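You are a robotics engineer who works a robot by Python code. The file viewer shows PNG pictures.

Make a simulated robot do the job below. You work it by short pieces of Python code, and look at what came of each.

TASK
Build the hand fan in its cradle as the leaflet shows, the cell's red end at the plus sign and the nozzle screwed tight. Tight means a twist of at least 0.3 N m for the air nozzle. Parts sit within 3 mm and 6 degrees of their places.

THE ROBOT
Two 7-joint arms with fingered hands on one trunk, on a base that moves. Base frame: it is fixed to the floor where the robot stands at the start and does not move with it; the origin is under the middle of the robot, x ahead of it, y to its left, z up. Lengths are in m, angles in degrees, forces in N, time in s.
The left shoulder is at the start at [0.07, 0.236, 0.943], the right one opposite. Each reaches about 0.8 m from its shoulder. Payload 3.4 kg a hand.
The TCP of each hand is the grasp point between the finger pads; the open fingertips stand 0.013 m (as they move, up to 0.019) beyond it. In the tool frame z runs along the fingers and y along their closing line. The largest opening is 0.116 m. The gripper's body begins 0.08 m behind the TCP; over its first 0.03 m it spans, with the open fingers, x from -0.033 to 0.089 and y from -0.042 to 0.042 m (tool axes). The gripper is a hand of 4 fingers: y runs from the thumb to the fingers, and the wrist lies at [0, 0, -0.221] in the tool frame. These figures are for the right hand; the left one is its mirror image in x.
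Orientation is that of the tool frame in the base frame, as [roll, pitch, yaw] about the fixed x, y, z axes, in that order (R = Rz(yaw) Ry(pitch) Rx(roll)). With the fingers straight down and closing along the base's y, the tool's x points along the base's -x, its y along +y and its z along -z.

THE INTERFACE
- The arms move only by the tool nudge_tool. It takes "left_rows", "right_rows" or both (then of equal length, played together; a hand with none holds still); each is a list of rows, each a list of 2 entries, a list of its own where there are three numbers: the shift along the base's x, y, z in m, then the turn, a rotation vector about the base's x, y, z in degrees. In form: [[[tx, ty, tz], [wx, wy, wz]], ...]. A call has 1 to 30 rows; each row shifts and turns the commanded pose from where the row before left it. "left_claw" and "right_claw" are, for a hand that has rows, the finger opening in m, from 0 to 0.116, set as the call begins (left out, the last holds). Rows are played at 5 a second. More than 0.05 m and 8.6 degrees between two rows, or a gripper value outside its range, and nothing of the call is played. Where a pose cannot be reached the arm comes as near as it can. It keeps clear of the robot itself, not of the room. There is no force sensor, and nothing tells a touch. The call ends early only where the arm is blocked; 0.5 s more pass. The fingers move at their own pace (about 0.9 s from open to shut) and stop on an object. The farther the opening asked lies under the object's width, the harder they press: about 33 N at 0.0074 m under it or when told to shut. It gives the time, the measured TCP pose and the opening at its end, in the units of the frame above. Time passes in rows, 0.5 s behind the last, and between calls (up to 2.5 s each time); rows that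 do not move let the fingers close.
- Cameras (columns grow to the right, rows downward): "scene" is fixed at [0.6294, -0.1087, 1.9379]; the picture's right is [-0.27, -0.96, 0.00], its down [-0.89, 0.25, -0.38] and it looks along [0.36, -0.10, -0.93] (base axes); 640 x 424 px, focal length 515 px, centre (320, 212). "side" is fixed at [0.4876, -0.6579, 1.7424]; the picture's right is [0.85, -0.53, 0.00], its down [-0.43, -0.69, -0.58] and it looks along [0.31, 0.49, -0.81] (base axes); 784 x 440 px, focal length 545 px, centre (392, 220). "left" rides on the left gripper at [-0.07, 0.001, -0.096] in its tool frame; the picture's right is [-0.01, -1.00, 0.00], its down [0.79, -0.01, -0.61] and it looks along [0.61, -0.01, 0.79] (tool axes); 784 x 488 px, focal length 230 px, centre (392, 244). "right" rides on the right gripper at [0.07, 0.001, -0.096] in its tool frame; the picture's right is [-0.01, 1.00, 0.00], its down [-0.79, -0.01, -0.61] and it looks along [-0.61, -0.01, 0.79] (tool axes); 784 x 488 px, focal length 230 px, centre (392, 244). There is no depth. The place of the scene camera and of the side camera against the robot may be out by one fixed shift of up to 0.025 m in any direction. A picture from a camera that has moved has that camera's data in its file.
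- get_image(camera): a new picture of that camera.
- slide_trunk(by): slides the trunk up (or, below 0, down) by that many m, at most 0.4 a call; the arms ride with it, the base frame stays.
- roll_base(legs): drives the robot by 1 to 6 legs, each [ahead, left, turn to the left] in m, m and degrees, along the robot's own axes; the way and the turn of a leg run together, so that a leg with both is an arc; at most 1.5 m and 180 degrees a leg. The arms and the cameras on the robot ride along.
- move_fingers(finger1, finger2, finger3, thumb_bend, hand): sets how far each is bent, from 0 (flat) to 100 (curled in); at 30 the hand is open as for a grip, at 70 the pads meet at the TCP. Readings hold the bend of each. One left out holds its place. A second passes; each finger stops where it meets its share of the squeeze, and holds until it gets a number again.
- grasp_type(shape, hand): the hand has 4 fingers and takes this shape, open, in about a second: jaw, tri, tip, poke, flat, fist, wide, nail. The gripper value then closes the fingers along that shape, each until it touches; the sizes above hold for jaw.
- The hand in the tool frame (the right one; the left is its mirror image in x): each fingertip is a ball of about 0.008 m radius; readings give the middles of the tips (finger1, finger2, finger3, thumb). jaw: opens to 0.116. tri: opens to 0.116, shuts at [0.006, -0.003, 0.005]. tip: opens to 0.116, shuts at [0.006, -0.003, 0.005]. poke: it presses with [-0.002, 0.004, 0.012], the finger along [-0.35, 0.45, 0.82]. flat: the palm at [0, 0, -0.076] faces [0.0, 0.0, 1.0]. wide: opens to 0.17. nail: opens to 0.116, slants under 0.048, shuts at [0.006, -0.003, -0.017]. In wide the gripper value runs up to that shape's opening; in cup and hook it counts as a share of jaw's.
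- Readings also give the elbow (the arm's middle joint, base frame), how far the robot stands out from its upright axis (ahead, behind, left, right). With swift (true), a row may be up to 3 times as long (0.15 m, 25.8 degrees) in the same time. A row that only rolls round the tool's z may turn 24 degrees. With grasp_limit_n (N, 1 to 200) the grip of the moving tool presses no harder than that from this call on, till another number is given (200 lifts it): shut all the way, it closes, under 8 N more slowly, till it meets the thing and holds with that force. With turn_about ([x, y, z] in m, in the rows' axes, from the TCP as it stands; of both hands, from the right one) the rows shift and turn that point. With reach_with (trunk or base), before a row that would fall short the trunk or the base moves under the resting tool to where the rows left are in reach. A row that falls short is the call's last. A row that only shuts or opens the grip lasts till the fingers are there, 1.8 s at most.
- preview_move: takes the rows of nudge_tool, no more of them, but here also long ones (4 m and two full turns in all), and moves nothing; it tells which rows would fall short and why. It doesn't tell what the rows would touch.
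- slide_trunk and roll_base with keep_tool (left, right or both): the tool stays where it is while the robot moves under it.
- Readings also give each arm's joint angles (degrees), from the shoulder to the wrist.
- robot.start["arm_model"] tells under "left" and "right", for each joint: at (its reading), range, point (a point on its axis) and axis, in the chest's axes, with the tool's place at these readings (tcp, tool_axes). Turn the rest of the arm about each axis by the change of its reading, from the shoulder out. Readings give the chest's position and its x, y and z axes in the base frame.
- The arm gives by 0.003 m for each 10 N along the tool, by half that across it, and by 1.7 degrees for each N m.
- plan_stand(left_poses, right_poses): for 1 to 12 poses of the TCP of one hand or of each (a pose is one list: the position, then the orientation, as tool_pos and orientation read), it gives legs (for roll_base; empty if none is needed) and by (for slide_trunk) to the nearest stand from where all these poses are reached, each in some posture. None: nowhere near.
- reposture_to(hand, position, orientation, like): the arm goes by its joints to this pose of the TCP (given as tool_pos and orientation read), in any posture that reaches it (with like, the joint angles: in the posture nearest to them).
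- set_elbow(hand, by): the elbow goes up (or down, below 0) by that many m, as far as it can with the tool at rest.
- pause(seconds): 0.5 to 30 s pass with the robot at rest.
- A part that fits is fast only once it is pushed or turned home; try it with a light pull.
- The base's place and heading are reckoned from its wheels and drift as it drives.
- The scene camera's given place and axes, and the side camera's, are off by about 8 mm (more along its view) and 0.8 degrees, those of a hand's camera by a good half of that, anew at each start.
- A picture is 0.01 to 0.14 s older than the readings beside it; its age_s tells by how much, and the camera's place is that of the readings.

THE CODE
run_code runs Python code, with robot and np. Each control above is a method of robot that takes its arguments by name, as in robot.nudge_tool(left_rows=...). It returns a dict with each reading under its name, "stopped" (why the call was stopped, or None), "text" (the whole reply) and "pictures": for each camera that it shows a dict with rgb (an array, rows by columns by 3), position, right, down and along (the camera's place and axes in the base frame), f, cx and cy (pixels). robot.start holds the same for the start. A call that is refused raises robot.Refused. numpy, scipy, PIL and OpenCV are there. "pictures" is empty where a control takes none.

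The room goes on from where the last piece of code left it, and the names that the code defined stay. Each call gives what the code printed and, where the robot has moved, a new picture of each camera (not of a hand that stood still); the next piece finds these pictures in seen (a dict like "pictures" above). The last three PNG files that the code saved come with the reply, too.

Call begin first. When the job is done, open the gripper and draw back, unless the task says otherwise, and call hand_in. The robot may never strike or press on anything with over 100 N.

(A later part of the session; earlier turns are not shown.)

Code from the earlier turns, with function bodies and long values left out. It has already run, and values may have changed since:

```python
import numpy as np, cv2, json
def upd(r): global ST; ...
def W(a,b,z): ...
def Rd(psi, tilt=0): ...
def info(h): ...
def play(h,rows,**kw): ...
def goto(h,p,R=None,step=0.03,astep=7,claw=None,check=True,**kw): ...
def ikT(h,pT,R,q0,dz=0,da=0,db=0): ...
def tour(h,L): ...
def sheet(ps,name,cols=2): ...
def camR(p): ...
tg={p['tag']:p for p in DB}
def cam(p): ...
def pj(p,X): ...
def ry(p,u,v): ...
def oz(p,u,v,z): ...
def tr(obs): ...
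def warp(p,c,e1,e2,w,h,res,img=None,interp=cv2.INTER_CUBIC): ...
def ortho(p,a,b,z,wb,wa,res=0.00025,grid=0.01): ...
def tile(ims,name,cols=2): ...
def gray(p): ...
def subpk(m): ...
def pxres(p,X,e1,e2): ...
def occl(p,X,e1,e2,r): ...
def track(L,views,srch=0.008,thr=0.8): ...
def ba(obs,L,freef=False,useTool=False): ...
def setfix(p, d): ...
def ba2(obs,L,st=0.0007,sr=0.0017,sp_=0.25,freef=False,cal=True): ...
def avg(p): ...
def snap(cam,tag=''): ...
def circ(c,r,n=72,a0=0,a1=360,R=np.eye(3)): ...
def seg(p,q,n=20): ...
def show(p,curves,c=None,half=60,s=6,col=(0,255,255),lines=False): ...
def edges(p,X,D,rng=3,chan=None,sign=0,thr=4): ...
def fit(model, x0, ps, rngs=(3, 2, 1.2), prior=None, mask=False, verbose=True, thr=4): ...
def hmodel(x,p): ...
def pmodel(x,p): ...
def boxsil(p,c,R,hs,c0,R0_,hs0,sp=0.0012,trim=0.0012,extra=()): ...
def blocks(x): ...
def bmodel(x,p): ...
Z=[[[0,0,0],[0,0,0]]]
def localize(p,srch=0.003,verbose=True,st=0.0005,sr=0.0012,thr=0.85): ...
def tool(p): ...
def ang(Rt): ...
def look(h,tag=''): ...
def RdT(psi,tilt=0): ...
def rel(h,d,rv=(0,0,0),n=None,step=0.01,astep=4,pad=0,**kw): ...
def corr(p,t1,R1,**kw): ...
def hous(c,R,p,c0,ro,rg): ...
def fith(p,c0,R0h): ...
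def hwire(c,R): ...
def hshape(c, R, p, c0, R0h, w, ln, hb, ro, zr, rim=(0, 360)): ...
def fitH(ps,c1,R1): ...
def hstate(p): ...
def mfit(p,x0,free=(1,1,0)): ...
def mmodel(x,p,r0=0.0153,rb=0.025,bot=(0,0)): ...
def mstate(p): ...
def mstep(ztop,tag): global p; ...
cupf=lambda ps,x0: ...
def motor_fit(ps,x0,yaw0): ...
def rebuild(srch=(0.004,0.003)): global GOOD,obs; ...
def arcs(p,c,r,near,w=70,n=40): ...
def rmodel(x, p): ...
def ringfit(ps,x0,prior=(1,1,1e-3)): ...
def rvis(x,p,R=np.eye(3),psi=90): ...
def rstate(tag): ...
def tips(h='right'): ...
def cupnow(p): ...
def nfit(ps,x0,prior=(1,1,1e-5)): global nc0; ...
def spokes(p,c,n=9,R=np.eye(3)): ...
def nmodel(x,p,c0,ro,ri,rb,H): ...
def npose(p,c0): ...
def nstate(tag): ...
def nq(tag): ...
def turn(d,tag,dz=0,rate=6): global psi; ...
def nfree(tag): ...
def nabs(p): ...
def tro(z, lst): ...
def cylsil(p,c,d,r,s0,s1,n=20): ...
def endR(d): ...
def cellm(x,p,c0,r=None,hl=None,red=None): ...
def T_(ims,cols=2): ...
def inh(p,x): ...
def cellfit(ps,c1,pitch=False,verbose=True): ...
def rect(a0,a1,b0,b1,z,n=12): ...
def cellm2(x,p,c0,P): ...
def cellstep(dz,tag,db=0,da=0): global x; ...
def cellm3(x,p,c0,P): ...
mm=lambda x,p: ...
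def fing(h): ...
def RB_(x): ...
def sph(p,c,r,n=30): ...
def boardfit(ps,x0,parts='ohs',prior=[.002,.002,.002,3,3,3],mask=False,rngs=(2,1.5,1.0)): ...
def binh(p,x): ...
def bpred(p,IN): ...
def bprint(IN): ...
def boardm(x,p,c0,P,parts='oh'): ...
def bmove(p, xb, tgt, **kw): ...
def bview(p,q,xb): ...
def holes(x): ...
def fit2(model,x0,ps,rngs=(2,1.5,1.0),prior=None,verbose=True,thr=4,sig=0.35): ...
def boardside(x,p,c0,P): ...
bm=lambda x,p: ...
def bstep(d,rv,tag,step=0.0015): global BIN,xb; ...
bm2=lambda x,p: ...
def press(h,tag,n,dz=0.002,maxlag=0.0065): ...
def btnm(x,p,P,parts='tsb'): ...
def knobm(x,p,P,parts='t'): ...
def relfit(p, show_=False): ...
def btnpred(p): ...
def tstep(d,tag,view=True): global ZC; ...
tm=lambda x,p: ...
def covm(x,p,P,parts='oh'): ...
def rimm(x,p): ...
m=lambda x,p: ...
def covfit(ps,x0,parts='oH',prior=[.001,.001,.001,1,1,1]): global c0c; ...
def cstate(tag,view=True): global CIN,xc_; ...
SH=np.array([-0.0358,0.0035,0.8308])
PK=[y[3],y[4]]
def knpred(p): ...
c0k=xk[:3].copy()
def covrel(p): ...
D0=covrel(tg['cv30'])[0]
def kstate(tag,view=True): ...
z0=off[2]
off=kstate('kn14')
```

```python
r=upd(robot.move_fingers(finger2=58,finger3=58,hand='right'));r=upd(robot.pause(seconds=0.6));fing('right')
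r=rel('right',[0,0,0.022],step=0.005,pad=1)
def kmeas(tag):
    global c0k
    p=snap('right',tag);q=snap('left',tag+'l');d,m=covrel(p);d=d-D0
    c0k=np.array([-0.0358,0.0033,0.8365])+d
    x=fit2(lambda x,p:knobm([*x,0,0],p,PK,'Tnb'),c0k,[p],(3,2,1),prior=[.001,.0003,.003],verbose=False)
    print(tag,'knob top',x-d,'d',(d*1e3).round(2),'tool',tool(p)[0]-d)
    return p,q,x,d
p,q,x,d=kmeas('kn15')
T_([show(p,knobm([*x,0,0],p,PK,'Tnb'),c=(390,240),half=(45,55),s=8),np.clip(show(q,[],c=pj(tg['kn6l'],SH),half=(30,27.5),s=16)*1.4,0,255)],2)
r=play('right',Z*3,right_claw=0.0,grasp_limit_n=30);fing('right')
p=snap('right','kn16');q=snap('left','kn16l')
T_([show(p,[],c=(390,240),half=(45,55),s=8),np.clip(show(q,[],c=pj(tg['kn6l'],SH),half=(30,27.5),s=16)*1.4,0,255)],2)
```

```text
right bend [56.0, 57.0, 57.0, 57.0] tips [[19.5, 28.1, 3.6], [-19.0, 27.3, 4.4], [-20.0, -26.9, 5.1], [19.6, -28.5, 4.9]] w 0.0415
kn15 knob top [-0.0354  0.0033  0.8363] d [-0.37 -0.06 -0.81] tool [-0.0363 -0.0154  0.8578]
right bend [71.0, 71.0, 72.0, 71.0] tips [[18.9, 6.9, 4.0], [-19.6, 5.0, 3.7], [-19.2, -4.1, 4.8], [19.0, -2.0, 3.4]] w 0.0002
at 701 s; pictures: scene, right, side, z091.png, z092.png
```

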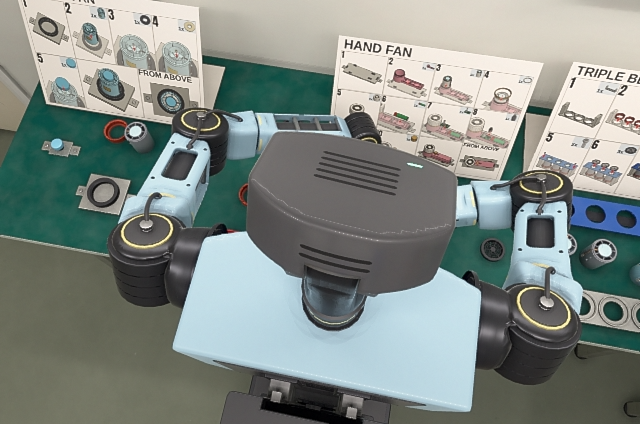

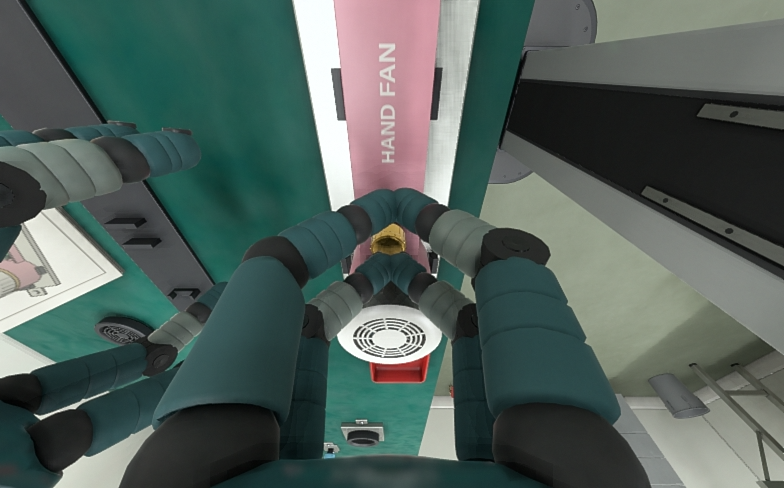

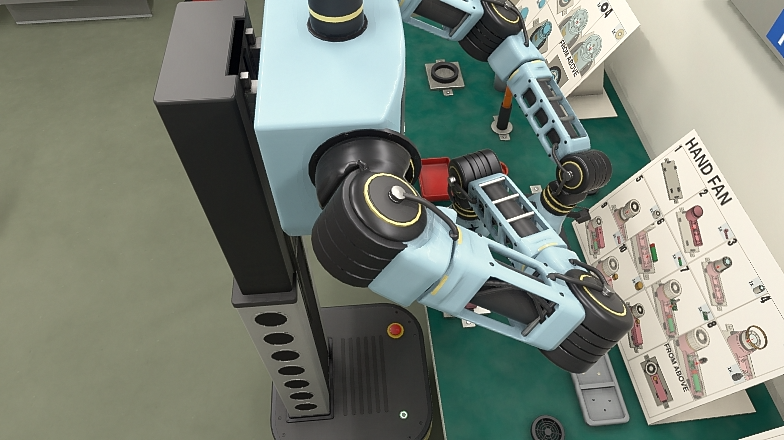

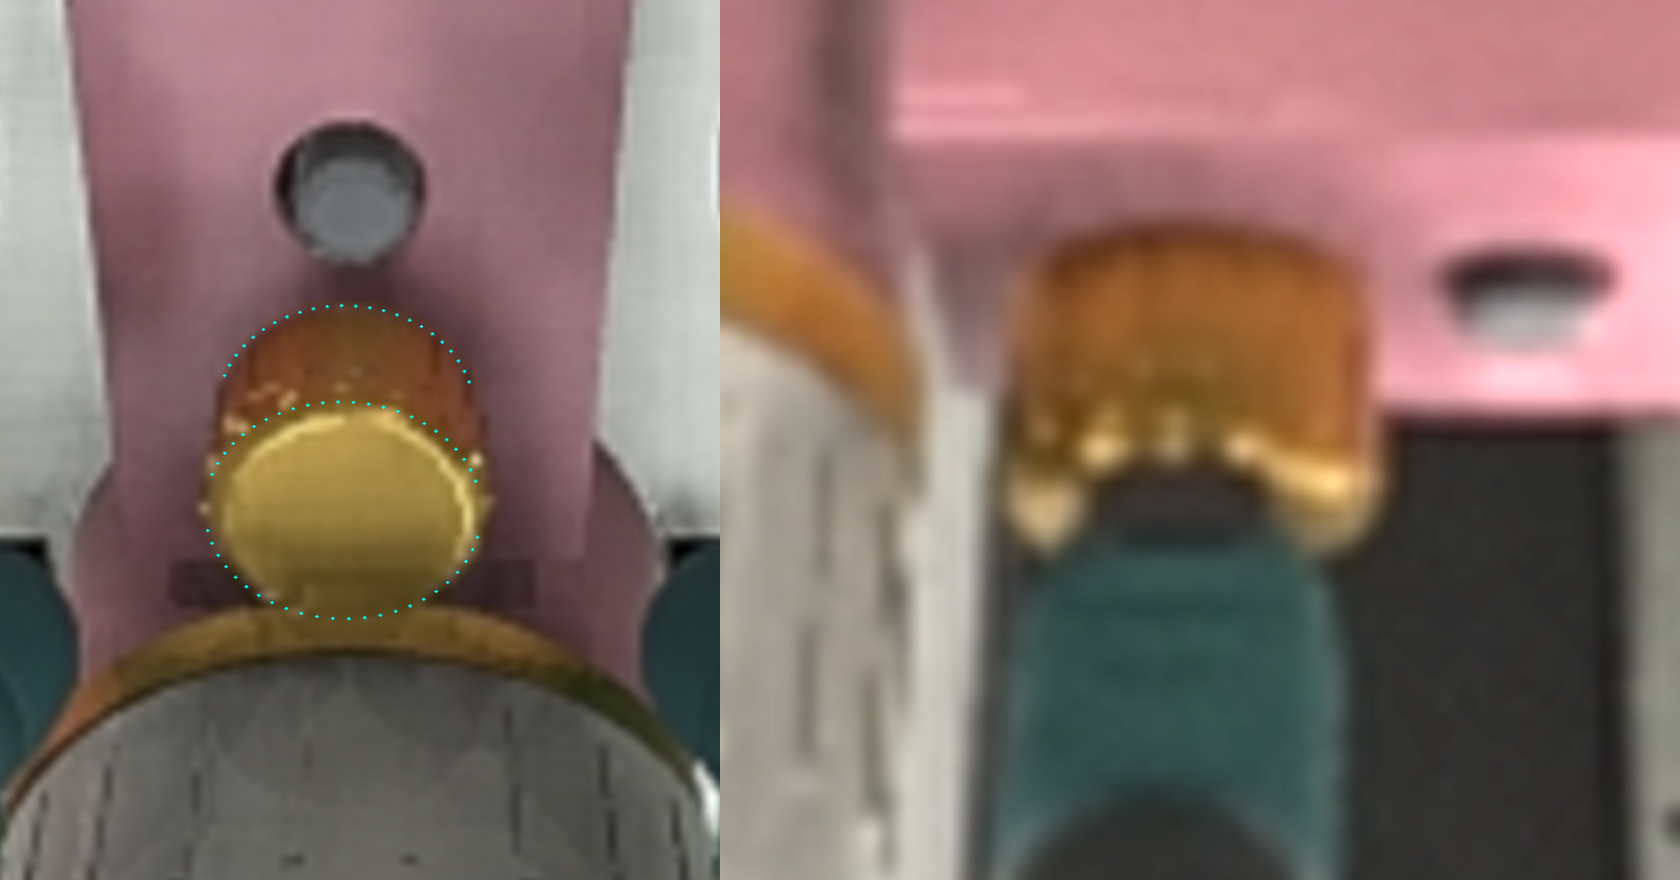

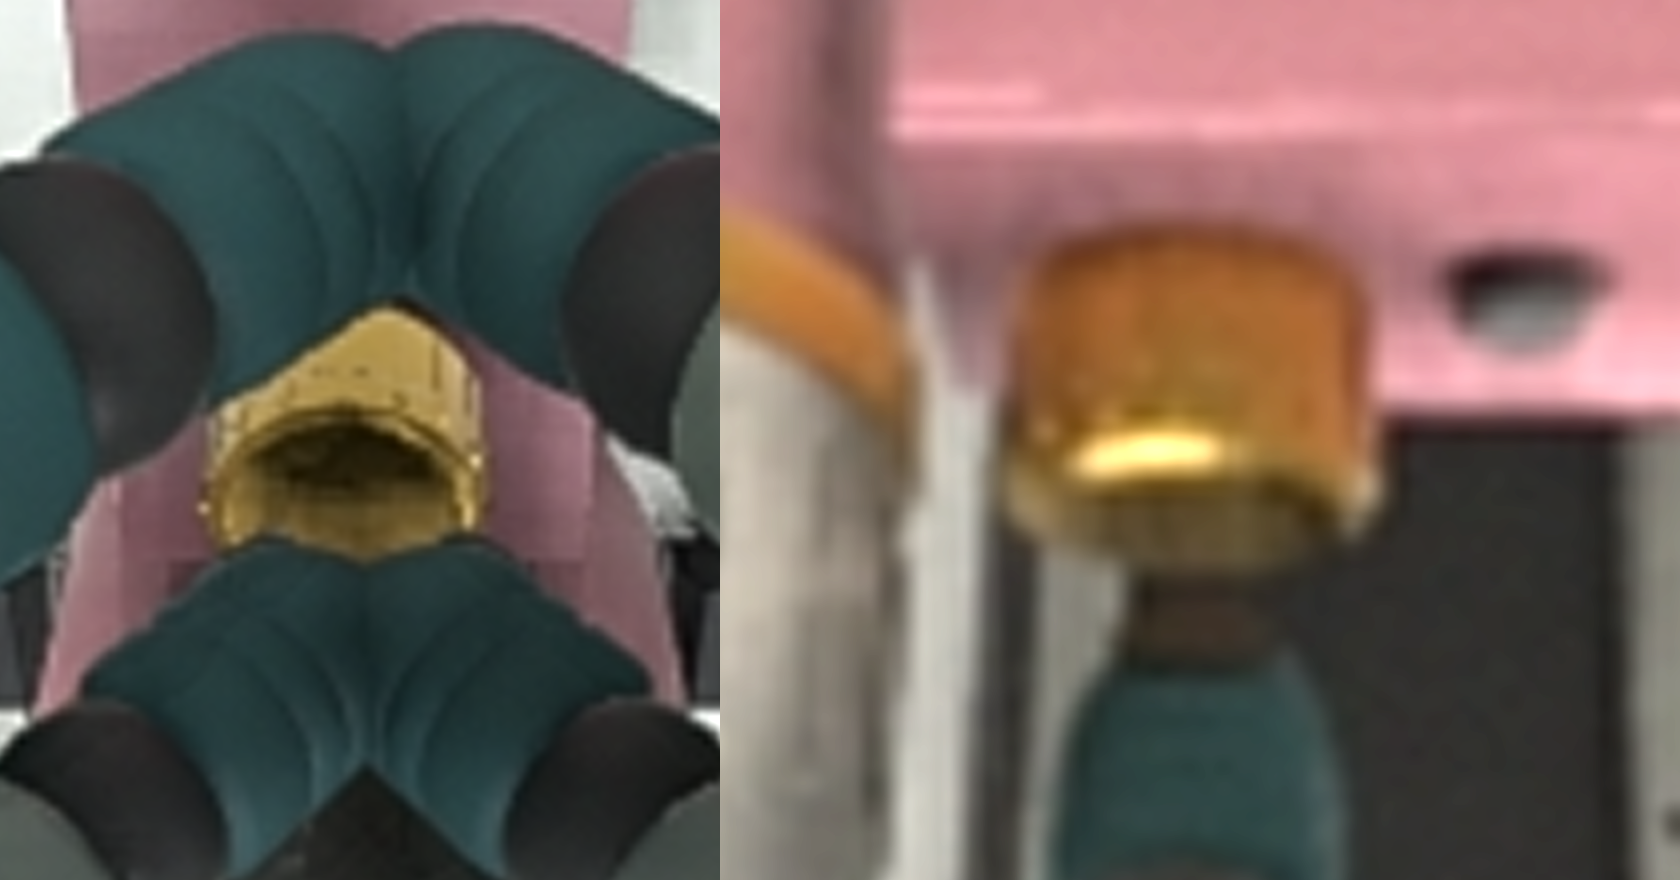

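```python
r=rel('right',[0.0008,0,-0.005],step=0.002,pad=1)
zc=tool(snap('right','kn17'))[0][2];z00=zc
ims=[]
for i in range(8):
    r=rel('right',[0,0,-0.002],n=1,pad=1);zc-=0.002
    p=snap('right','kn18_%d'%i);q=snap('left','kn18l_%d'%i);t=tool(p)[0];print('cmd %.4f'%zc,t,'lag %.1f'%((t[2]-zc)*1e3),r['stopped'])
    ims.append(np.clip(show(q,[],c=pj(tg['kn6l'],SH),half=(16,20),s=12)*1.4,0,255))
    if t[2]-zc>0.0085 or r['stopped']: break
r=rel('right',[0,0,z00-zc+0.005],step=0.004,pad=1)
r=play('right',Z*2,right_claw=0.045)
p,q,x,d=kmeas('kn19')
ims.append(np.clip(show(q,[],c=pj(tg['kn6l'],SH),half=(16,20),s=12)*1.4,0,255))
T_(ims,4)
```

```text
cmd 0.8502 [-0.0347 -0.0157  0.851 ] lag 0.8 None
cmd 0.8482 [-0.0351 -0.0158  0.8504] lag 2.2 None
cmd 0.8462 [-0.0357 -0.0158  0.8493] lag 3.1 None
cmd 0.8442 [-0.0359 -0.0155  0.849 ] lag 4.8 None
cmd 0.8422 [-0.0353 -0.0164  0.8489] lag 6.7 None
cmd 0.8402 [-0.0357 -0.0162  0.8491] lag 8.9 None
kn19 knob top [-0.0355  0.0033  0.8364] d [ 0.34 -0.38 -0.4 ] tool [-0.036  -0.0158  0.858 ]
at 709 s; pictures: scene, right, side, z093.png
```

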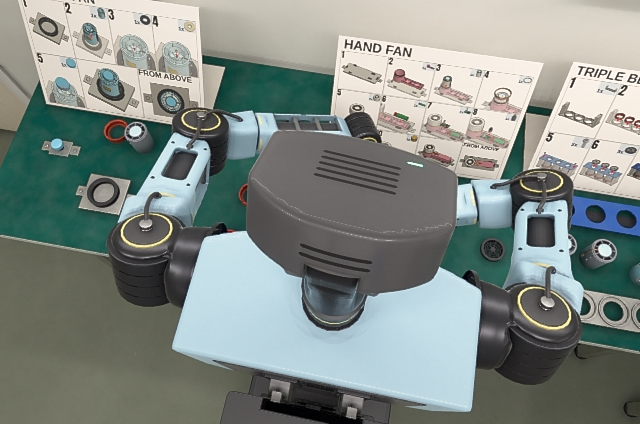

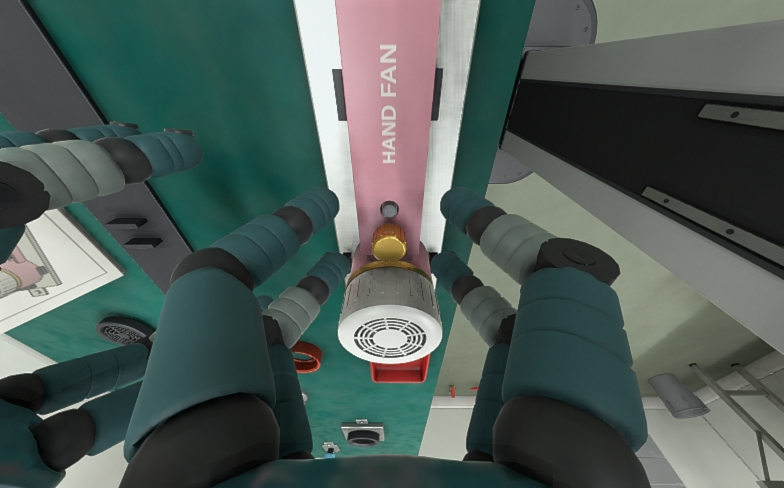

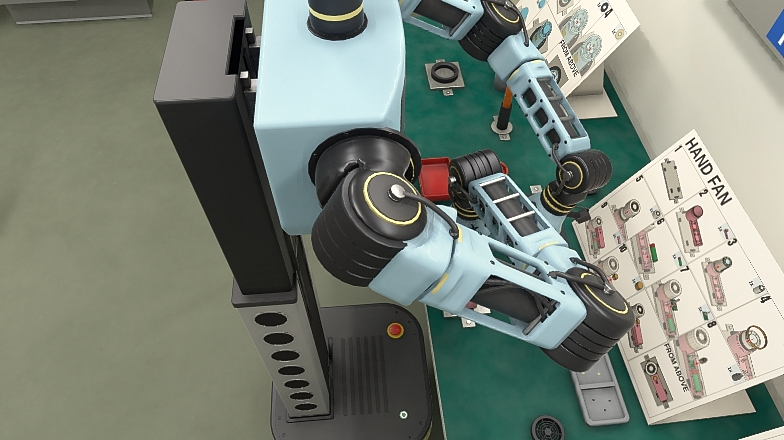

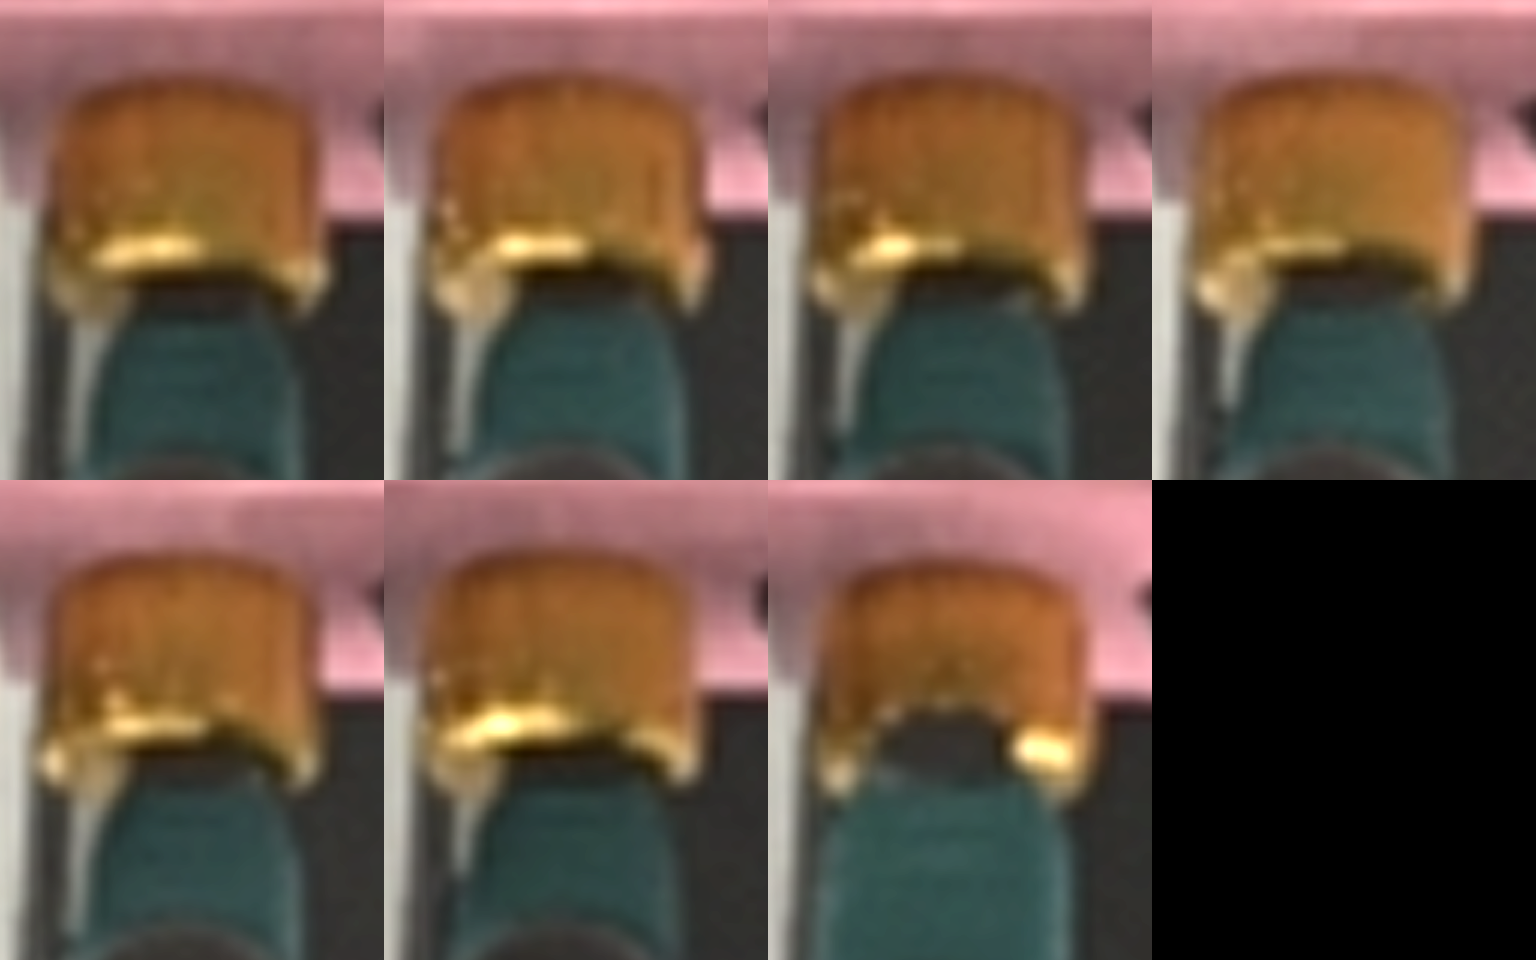

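```python
import inspect
info('right'); info('left')
from PIL import Image
for c in ('left','right','side'):
    r=robot.get_image(camera=c)
    Image.fromarray(r['pictures'][c]['rgb']).save(f'ctx9_{c}.png')
```

```text
right T [-0.0355 -0.0158  0.8579] rot zyx [90.2  0.3 -0.4] w 0.0435 q [62.4, 17.4, -109.0, 115.5, -126.6, 79.5, 105.4] elbowT [ 0.018 -0.308  1.153]
left T [ 0.0736 -0.0038  0.8404] rot zyx [ 0.3 20.1 -0.1] w 0.0907 q [61.0, 13.4, -95.7, 77.6, -96.8, 80.2, -24.1] elbowT [0.025 0.258 1.152]
at 709 s; pictures: ctx9_left.png, ctx9_right.png, ctx9_side.png
```

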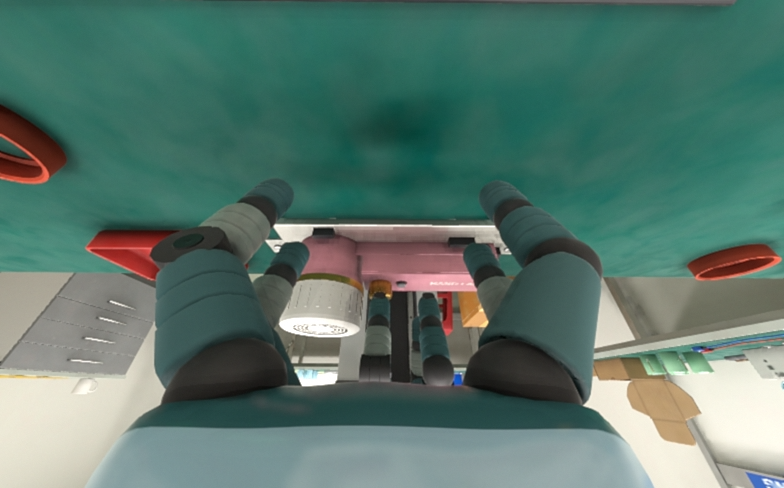

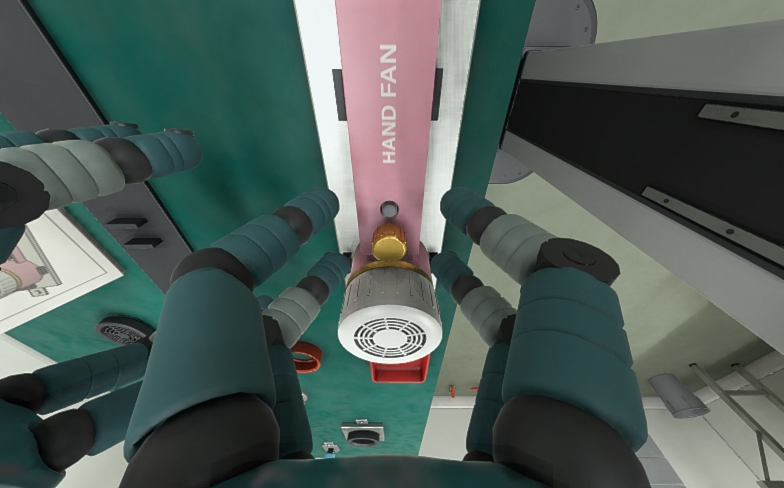

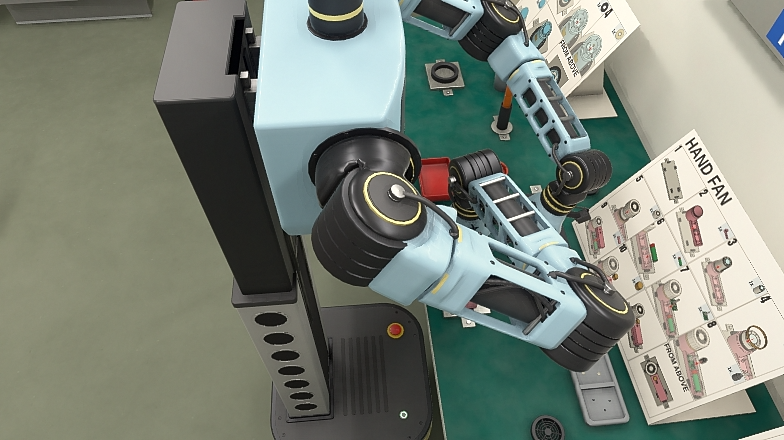

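```python
p,q,x0,d0=kmeas('kp0')
goto('right',W(-0.036,-0.0155,0.845),Rd(90,0),step=0.006)
goto('right',W(-0.036,-0.0155,0.8375),Rd(90,0),step=0.004,grasp_limit_n=8)
fing('right')
p,q,x1,d1=kmeas('kp1')
```

```text
kp0 knob top [-0.0355  0.0033  0.8364] d [ 0.34 -0.38 -0.4 ] tool [-0.036  -0.0158  0.858 ]
right bend [55.0, 55.0, 55.0, 55.0] tips [[18.7, 30.4, 4.6], [-18.9, 29.2, 4.9], [-18.4, -30.5, 4.8], [19.3, -30.3, 4.8]] w 0.0435
kp1 knob top [-0.0357  0.0033  0.8362] d [-0.19 -0.07 -1.02] tool [-0.0349 -0.016   0.8375]
at 711 s; pictures: scene, right, side
```

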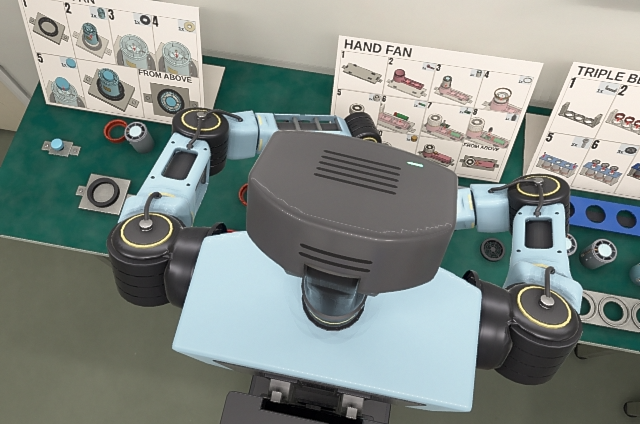

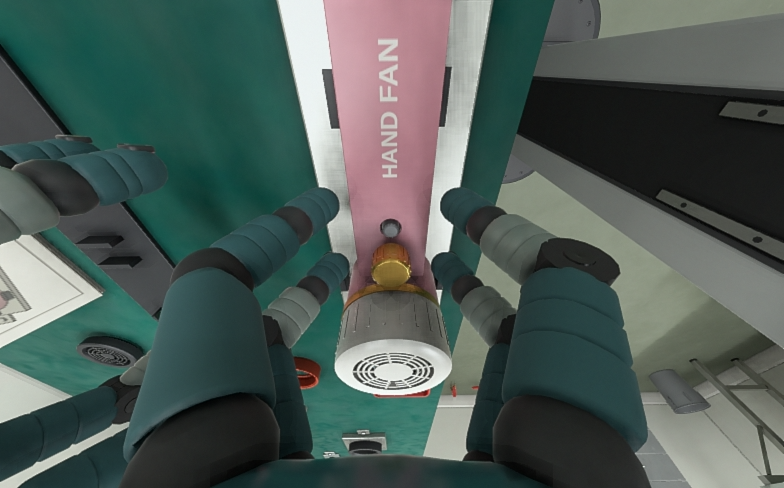

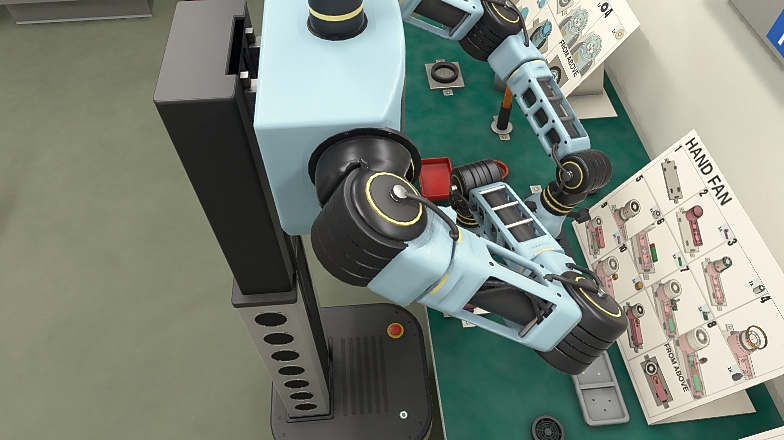

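```python
rel('right',(-0.0007,0,0),n=1,pad=1,grasp_limit_n=8)
r=upd(robot.move_fingers(finger2=66,finger3=66,hand='right'))
r=upd(robot.pause(seconds=1.0));fing('right')
r=upd(robot.move_fingers(finger2=74,finger3=74,hand='right'))
r=upd(robot.pause(seconds=1.5));fing('right');info('right')
p2,q2,x2,d2=kmeas('kp2')
```

```text
right bend [55.0, 65.0, 62.0, 55.0] tips [[18.7, 30.4, 4.6], [-19.1, 14.9, 4.8], [-18.6, -19.0, 4.0], [19.3, -30.3, 4.8]] w 0.0458
right bend [55.0, 66.0, 63.0, 55.0] tips [[18.7, 30.4, 4.6], [-19.1, 14.5, 5.1], [-18.6, -19.0, 4.0], [19.3, -30.3, 4.8]] w 0.0458
right T [-0.0362 -0.0158  0.8361] rot zyx [89.7 -0.1  0.3] w 0.0458 q [60.3, 17.4, -110.2, 112.3, -128.1, 76.7, 104.3] elbowT [ 0.011 -0.306  1.144]
kp2 knob top [-0.0347  0.0034  0.8369] d [-0.22  0.16 -0.81] tool [-0.0362 -0.0164  0.8371]
at 716 s; pictures: scene, side
```

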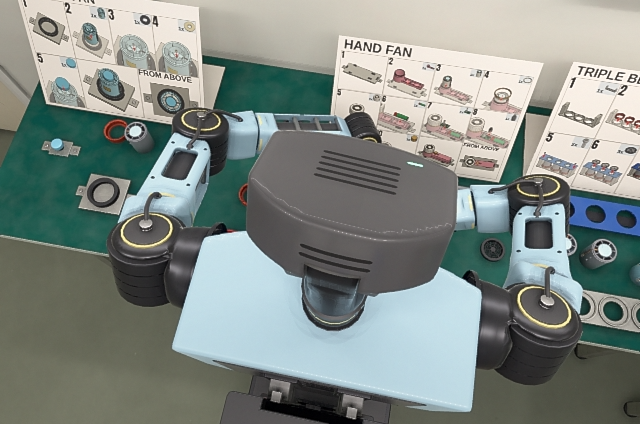

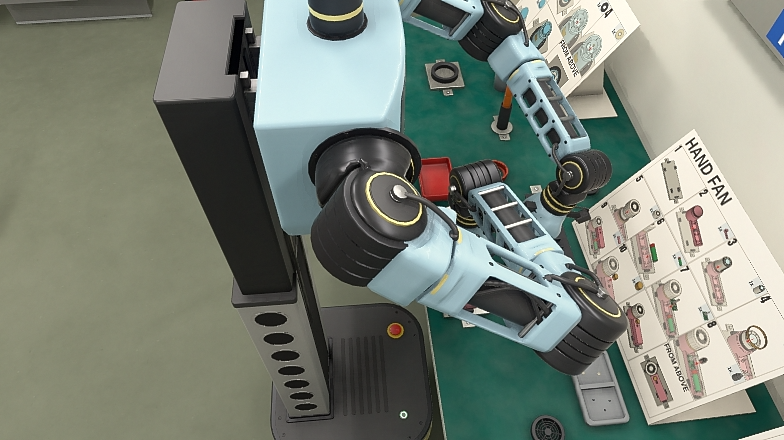

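```python
def crop(p,c,half,s):
    im=Image.fromarray(p['rgb']).crop((c[0]-half[0],c[1]-half[1],c[0]+half[0],c[1]+half[1]))
    return im.resize((im.width*s,im.height*s),Image.LANCZOS)
def stack(ims,name,cols=2):
    w=max(i.width for i in ims);h=max(i.height for i in ims);rows=(len(ims)+cols-1)//cols
    o=Image.new('RGB',(w*cols,h*rows))
    for k,i in enumerate(ims):o.paste(i,((k%cols)*w,(k//cols)*h))
    o.save(name)
stack([crop(tg['kp1'],(392,270),(70,55),5),crop(tg['kp2'],(392,270),(70,55),5),crop(tg['kp1l'],(385,280),(70,55),5),crop(tg['kp2l'],(385,280),(70,55),5)],'kp_a.png')
```

```text
at 716 s; pictures: kp_a.png
```

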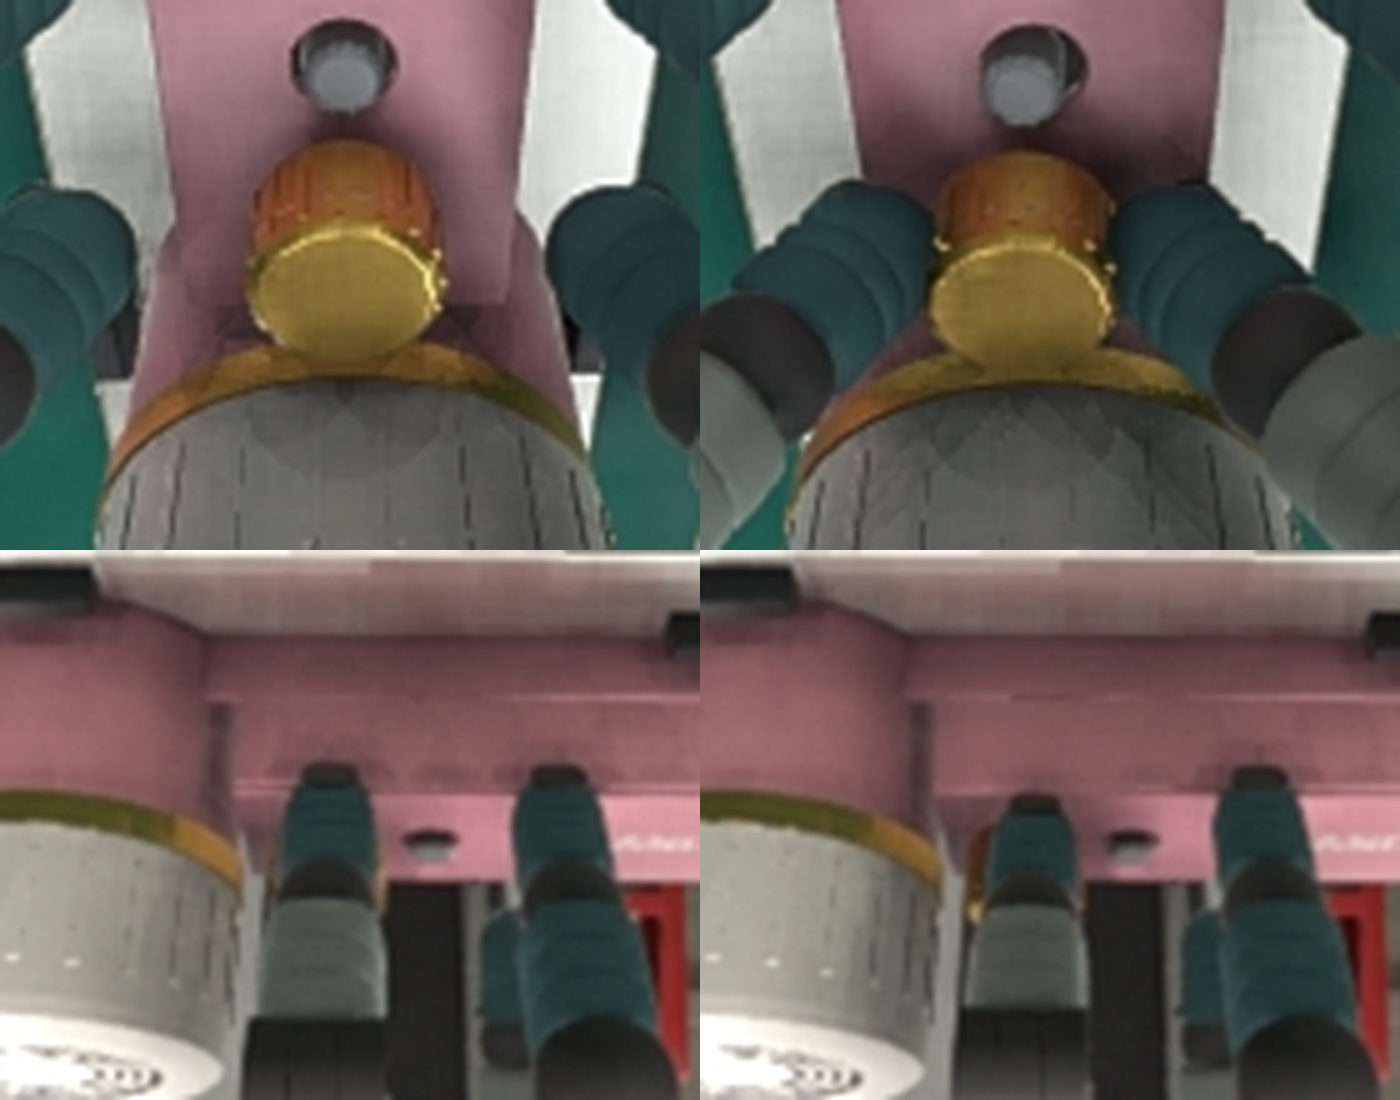

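```python
rel('right',(0,0,0.002),n=2,pad=1)
fing('right');info('right')
p3,q3,x3,d3=kmeas('kp3')
stack([crop(tg['kp2'],(392,270),(70,55),5),crop(tg['kp3'],(392,270),(70,55),5),crop(tg['kp2l'],(385,270),(70,55),5),crop(tg['kp3l'],(385,270),(70,55),5)],'kp_b.png')
```

```text
right bend [55.0, 66.0, 63.0, 55.0] tips [[18.7, 30.4, 4.6], [-19.1, 14.5, 5.1], [-18.6, -18.3, 5.1], [19.3, -30.3, 4.8]] w 0.0458
right T [-0.0364 -0.0166  0.8382] rot zyx [89.8 -0.1  0.5] w 0.0458 q [60.5, 17.3, -110.0, 112.5, -127.9, 77.0, 104.3] elbowT [ 0.011 -0.306  1.146]
kp3 knob top [-0.0358  0.0033  0.8365] d [-0.75 -0.4  -0.76] tool [-0.036  -0.0156  0.839 ]
at 717 s; pictures: scene, side, kp_b.png
```

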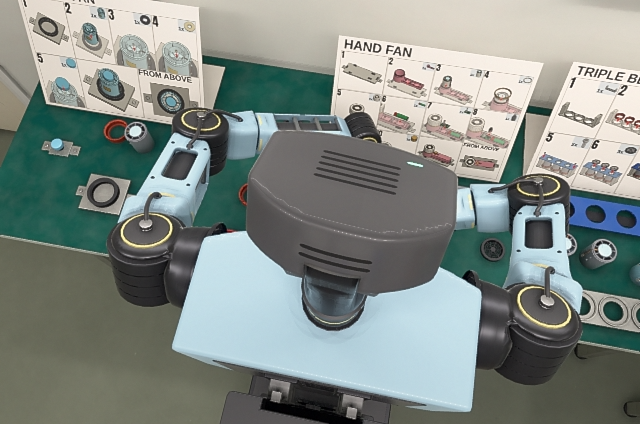

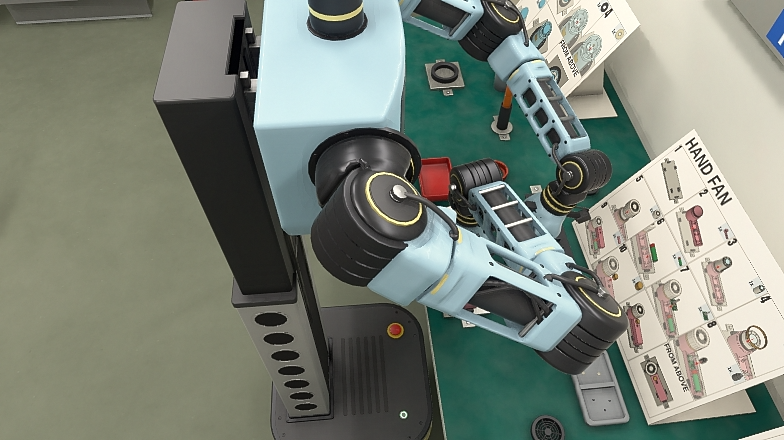

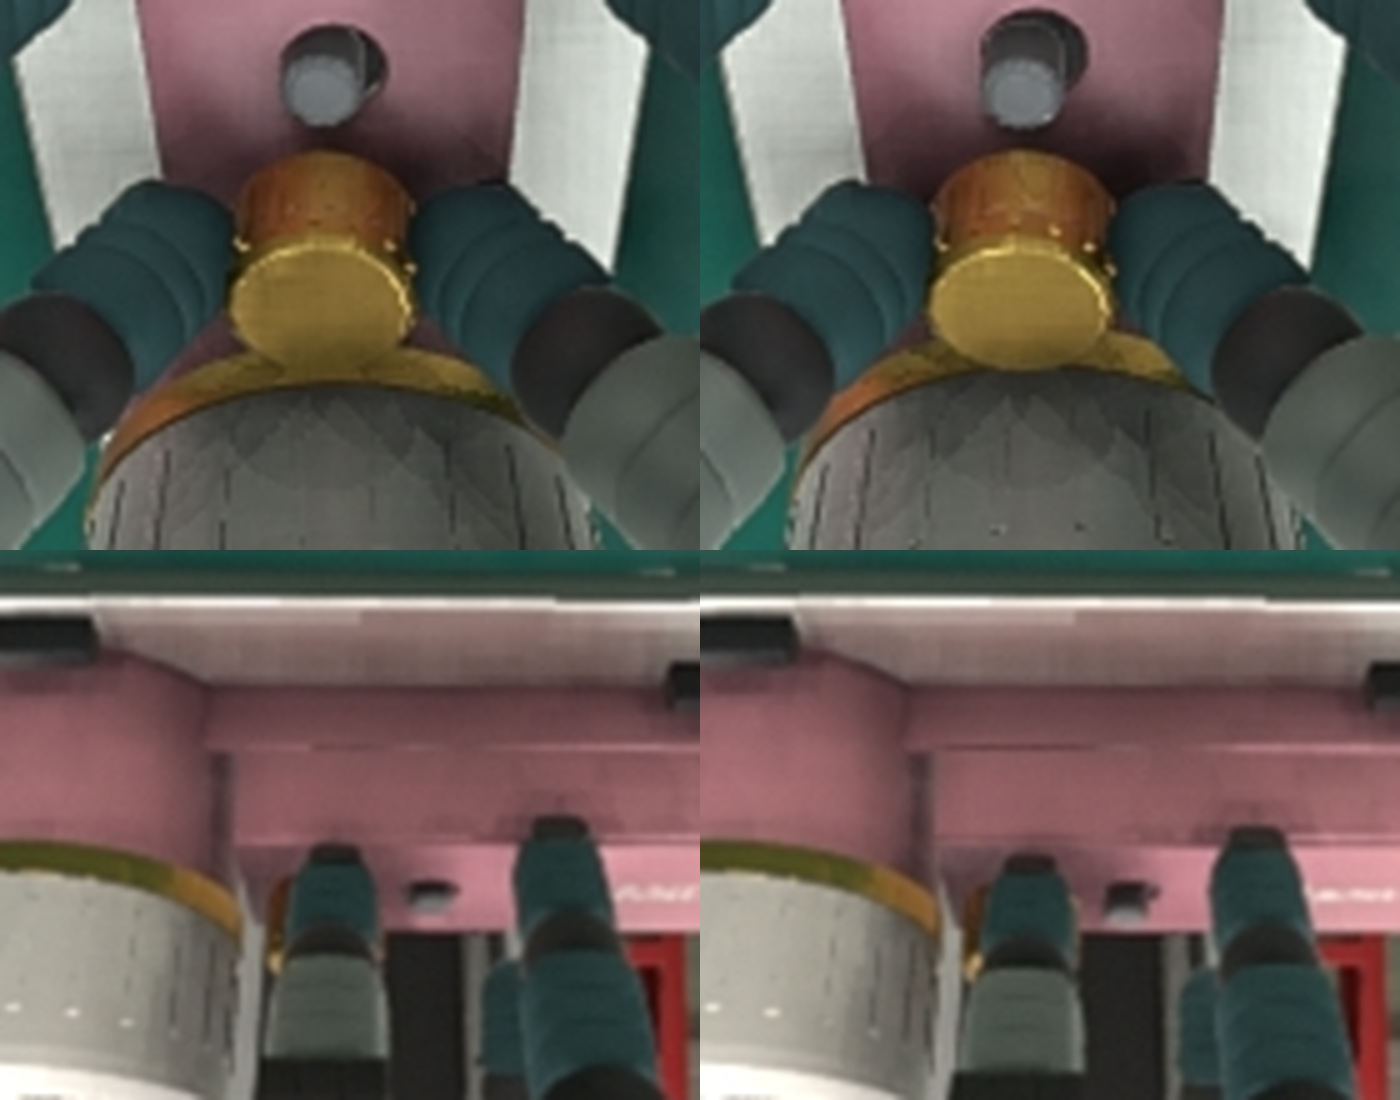

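```python
rel('right',(-0.0008,0,-0.0025),n=3,pad=1)
fing('right');info('right')
p4,q4,x4,d4=kmeas('kp4')
r=upd(robot.move_fingers(finger2=55,finger3=55,hand='right'))
r=upd(robot.pause(seconds=0.7));fing('right')
p5,q5,x5,d5=kmeas('kp5')
stack([crop(tg['kp1'],(392,270),(70,55),5),crop(tg['kp5'],(392,270),(70,55),5),crop(tg['kp1l'],(385,270),(70,55),5),crop(tg['kp5l'],(385,270),(70,55),5)],'kp_c.png')
print(list(tg.keys()))
import os
print(os.getcwd(), sorted(f for f in os.listdir('.') if not f.startswith('z'))[:200])
```

```text
right bend [55.0, 66.0, 63.0, 55.0] tips [[18.7, 30.4, 4.6], [-19.1, 14.5, 5.1], [-18.6, -18.3, 5.1], [19.3, -30.3, 4.8]] w 0.0458
right T [-0.0363 -0.0152  0.8364] rot zyx [89.6 -0.1  0.4] w 0.0458 q [60.3, 17.3, -110.2, 112.2, -128.1, 76.7, 104.3] elbowT [ 0.013 -0.304  1.144]
kp4 knob top [-0.035   0.0033  0.8387] d [-0.56 -0.02 -0.39] tool [-0.036  -0.0158  0.8369]
right bend [55.0, 55.0, 55.0, 55.0] tips [[18.7, 30.4, 4.6], [-18.5, 29.6, 4.9], [-19.0, -28.3, 5.8], [19.3, -30.3, 4.8]] w 0.0458
kp5 knob top [-0.0356  0.0033  0.8366] d [-0.29  0.08 -0.41] tool [-0.0361 -0.0158  0.8366]
['leaf0', 'leaf1', 'leaf2', 'c0', 'c1', 'c2', 'c3', 'c4', 'c5', 'c6', 'c7', 'c8', 'c9', 'l0', 'l1', 'l2', 'l3', 'l4', 'l5', 'l6', 'l7', 'l8', 'l9', 'h0', 'h1', 'h2', 'h3', 'g0', 'g1', 'g2', 'g3', 'g4', 'k0', 'k1', 'o0', 'k2', 'k3', 'k4', 'k5', 'o1', 'k6', 'k7', 'k8', 'o2', 'm0', 'm1', 'm2', 'm3', 'm4', 'm5', 'm6', 'm7', 'o3', 'm8', 'o4', 'm9', 'm10', 'm11', 'm12', 'o5', 'm13', 'm14', 'm15', 'm16', 'o6', 'm17', 'm18', 'm19', 'm20', 'o7', 'r0', 'r1', 'r2', 'r3', 'r4_0', 'r4_1', 'r4_2', 'r4_3', 'r5', 'r6', 'r7', 'r8', 'r9', 'r10', '', 'sh_tip', 'sh_tri', 'sh_nail', 'r11', 'r12', 'r13', 'r14', 'r15', 'r16', 'r17', 'r18', 'r19', 'r20', 'r21', 'r22', 'r23', 'r24', 'r25',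 'o8', 'r26', 'r27', 'r28', 'o9', 'r29', 'o10', 'r30', 'o11', 'r31', 'o12', 'n0', 'n1', 'n2', 'n3', 'n4', 'n5', 'n6', 'n7', 'n8', 'o13', 'n9', 'n10', 'n11_0', 'n11_1', 'n11_2', 'n11_3', 'n11_4', 'o14', 'n12_0', 'n12_1', 'n12_2', 'n13_0', 'n13_1', 'n13_2', 'o15', 't0', 't1', 't2', 't3', 't4', 't5', 'o16', 't6', 't7', 't8', 't9', 't10', 'o17', 't11', 't12', 't13', 't14', 'u0', 'u1', 'u2', 'u3', 'u4', 'u5', 'u6', 'u7', 'u8', 'u9', 'u10', 'u11', 'u12', 'u13', 'o18', 'v0', 'v1', 'v2', 'v3', 'v4', 'v5', 'o19', 'w_', 'w0', 'w1', 'w2', 'w3', 'b0', 'b1', 'b5', 'b6', 'b7', 'i0', 'i1', 'i2', 'e0', 'e1', 'ce1', 'ce2', 'ce3', 'ce4', 'ce5', 'ce6', 'ce6r', 'ce7', 'ce7r', 'ce8', 'ce8r', 'ce9', 'ce9r', 'ce10', 'ce11', 'ce11r', 'ce12', 'ce12r', 'ce13', 'ce13r', 'ce14', 'ce14r', 'ce15', 'ce15r', 'ce16', 'ce16r', 'ce17', 'ce17r', 'ce18', 'j0', 'j1', 'j2', 'j3', 'j4', 'j5_0', 'j5_1', 'j5_2', 'j5_3', 'j5_4', 'j5_5', 'j6', 'j7', 'j8', 'd0', 'd1', 'd2', 'd3', 'd4', 'd5', 'd6', 'd7', 'd8', 'd9', 'd10', 'd10l', 'd11', 'd11l', 'd12', 'd12l', 'd13', 'd13l', 'd14', 'd14l', 'd15', 'd15l', 'd16', 'd16l', 'd17', 'd17l', 'd18', 'd18l', 'd19', 'd19l', 'd20', 'd21', 'd21l', 'd22_s', 'd22_0', 'd22_1', 'd22_2', 'd22_3', 'd22_4', 'd22_5', 'd22l', 'd23', 'd23l', 'd24', 'd25', 'f0', 'f1', 'f2', 'f3', 'f4', 'f5', 'f6', 'f7', 'f7l', 'f8', 'f8l', 'f9', 'f9l', 'f10', 'f10l', 'f11', 'f11l', 'f12', 'f12l', 'f13', 'f13l', 'f14', 'f14l', 'f15', 'f15l', 'f16', 'f16l', 'f17', 'f18', 'f18l', 'f19_s', 'f19_0', 'f19_1', 'f19_2', 'f19_3', 'f19_4', 'f19l', 'f20', 'f20l', 'cv0', 'cv1', 'cv2', 'cv3', 'cv4', 'cv5', 'cv5l', 'cv6', 'cv6l', 'cv7', 'cv8', 'cv9', 'cv9l', 'cv10', 'cv10l', 'cv11', 'cv11l', 'cv12', 'cv12l', 'cv13', 'cv13l', 'cv14', 'cv14l', 'cv15', 'cv15l', 'cv16', 'cv16l', 'cv17', 'cv17l', 'cv18', 'cv18l', 'cv19', 'cv19l',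 'cv20', 'cv21_s', 'cv21_0', 'cv21_1', 'cv21_2', 'cv21_3', 'cv21_4', 'cv21l', 'cv22', 'cv22l', 'cv23', 'cv24_s', 'cv24_0', 'cv24_1', 'cv24_2', 'cv24_3', 'cv24_4', 'cv24_5', 'cv24l', 'cv25', 'cv25l', 'cv26', 'cv27', 'cv27l', 'cv28', 'cv28l', 'cv29', 'cv30', 'cv30l', 'cv31', 'kn0', 'kn1', 'kn2', 'kn3', 'kn4', 'kn5', 'kn6', 'kn6l', 'kn7', 'kn7l', 'kn8', 'kn8l', 'kn9', 'kn9l', 'kn10', 'kn10l', 'kn11', 'kn11l', 'kn12', 'kn12l', 'kn13', 'kn13l', 'kn14', 'kn14l', 'kn15', 'kn15l', 'kn16', 'kn16l', 'kn17', 'kn18_0', 'kn18l_0', 'kn18_1', 'kn18l_1', 'kn18_2', 'kn18l_2', 'kn18_3', 'kn18l_3', 'kn18_4', 'kn18l_4', 'kn18_5', 'kn18l_5', 'kn19', 'kn19l', 'kp0', 'kp0l', 'kp1', 'kp1l', 'kp2', 'kp2l', 'kp3', 'kp3l', 'kp4', 'kp4l', 'kp5', 'kp5l']
/workdir/runs/start0 ['.link', '.mark', '.new', '.shown', 'a.png', 'b.png', 'c.png', 'c0.png', 'cello.png', 'cellv.png', 'cellv2.png', 'cellv3.png', 'ctx9_left.png', 'ctx9_right.png', 'ctx9_side.png', 'db.pkl', 'g1.png', 'h.png', 'kp_a.png', 'kp_b.png', 'kp_c.png', 'now.json', 'pics', 'printed.txt', 't.png']
at 720 s; pictures: scene, side, kp_c.png
```

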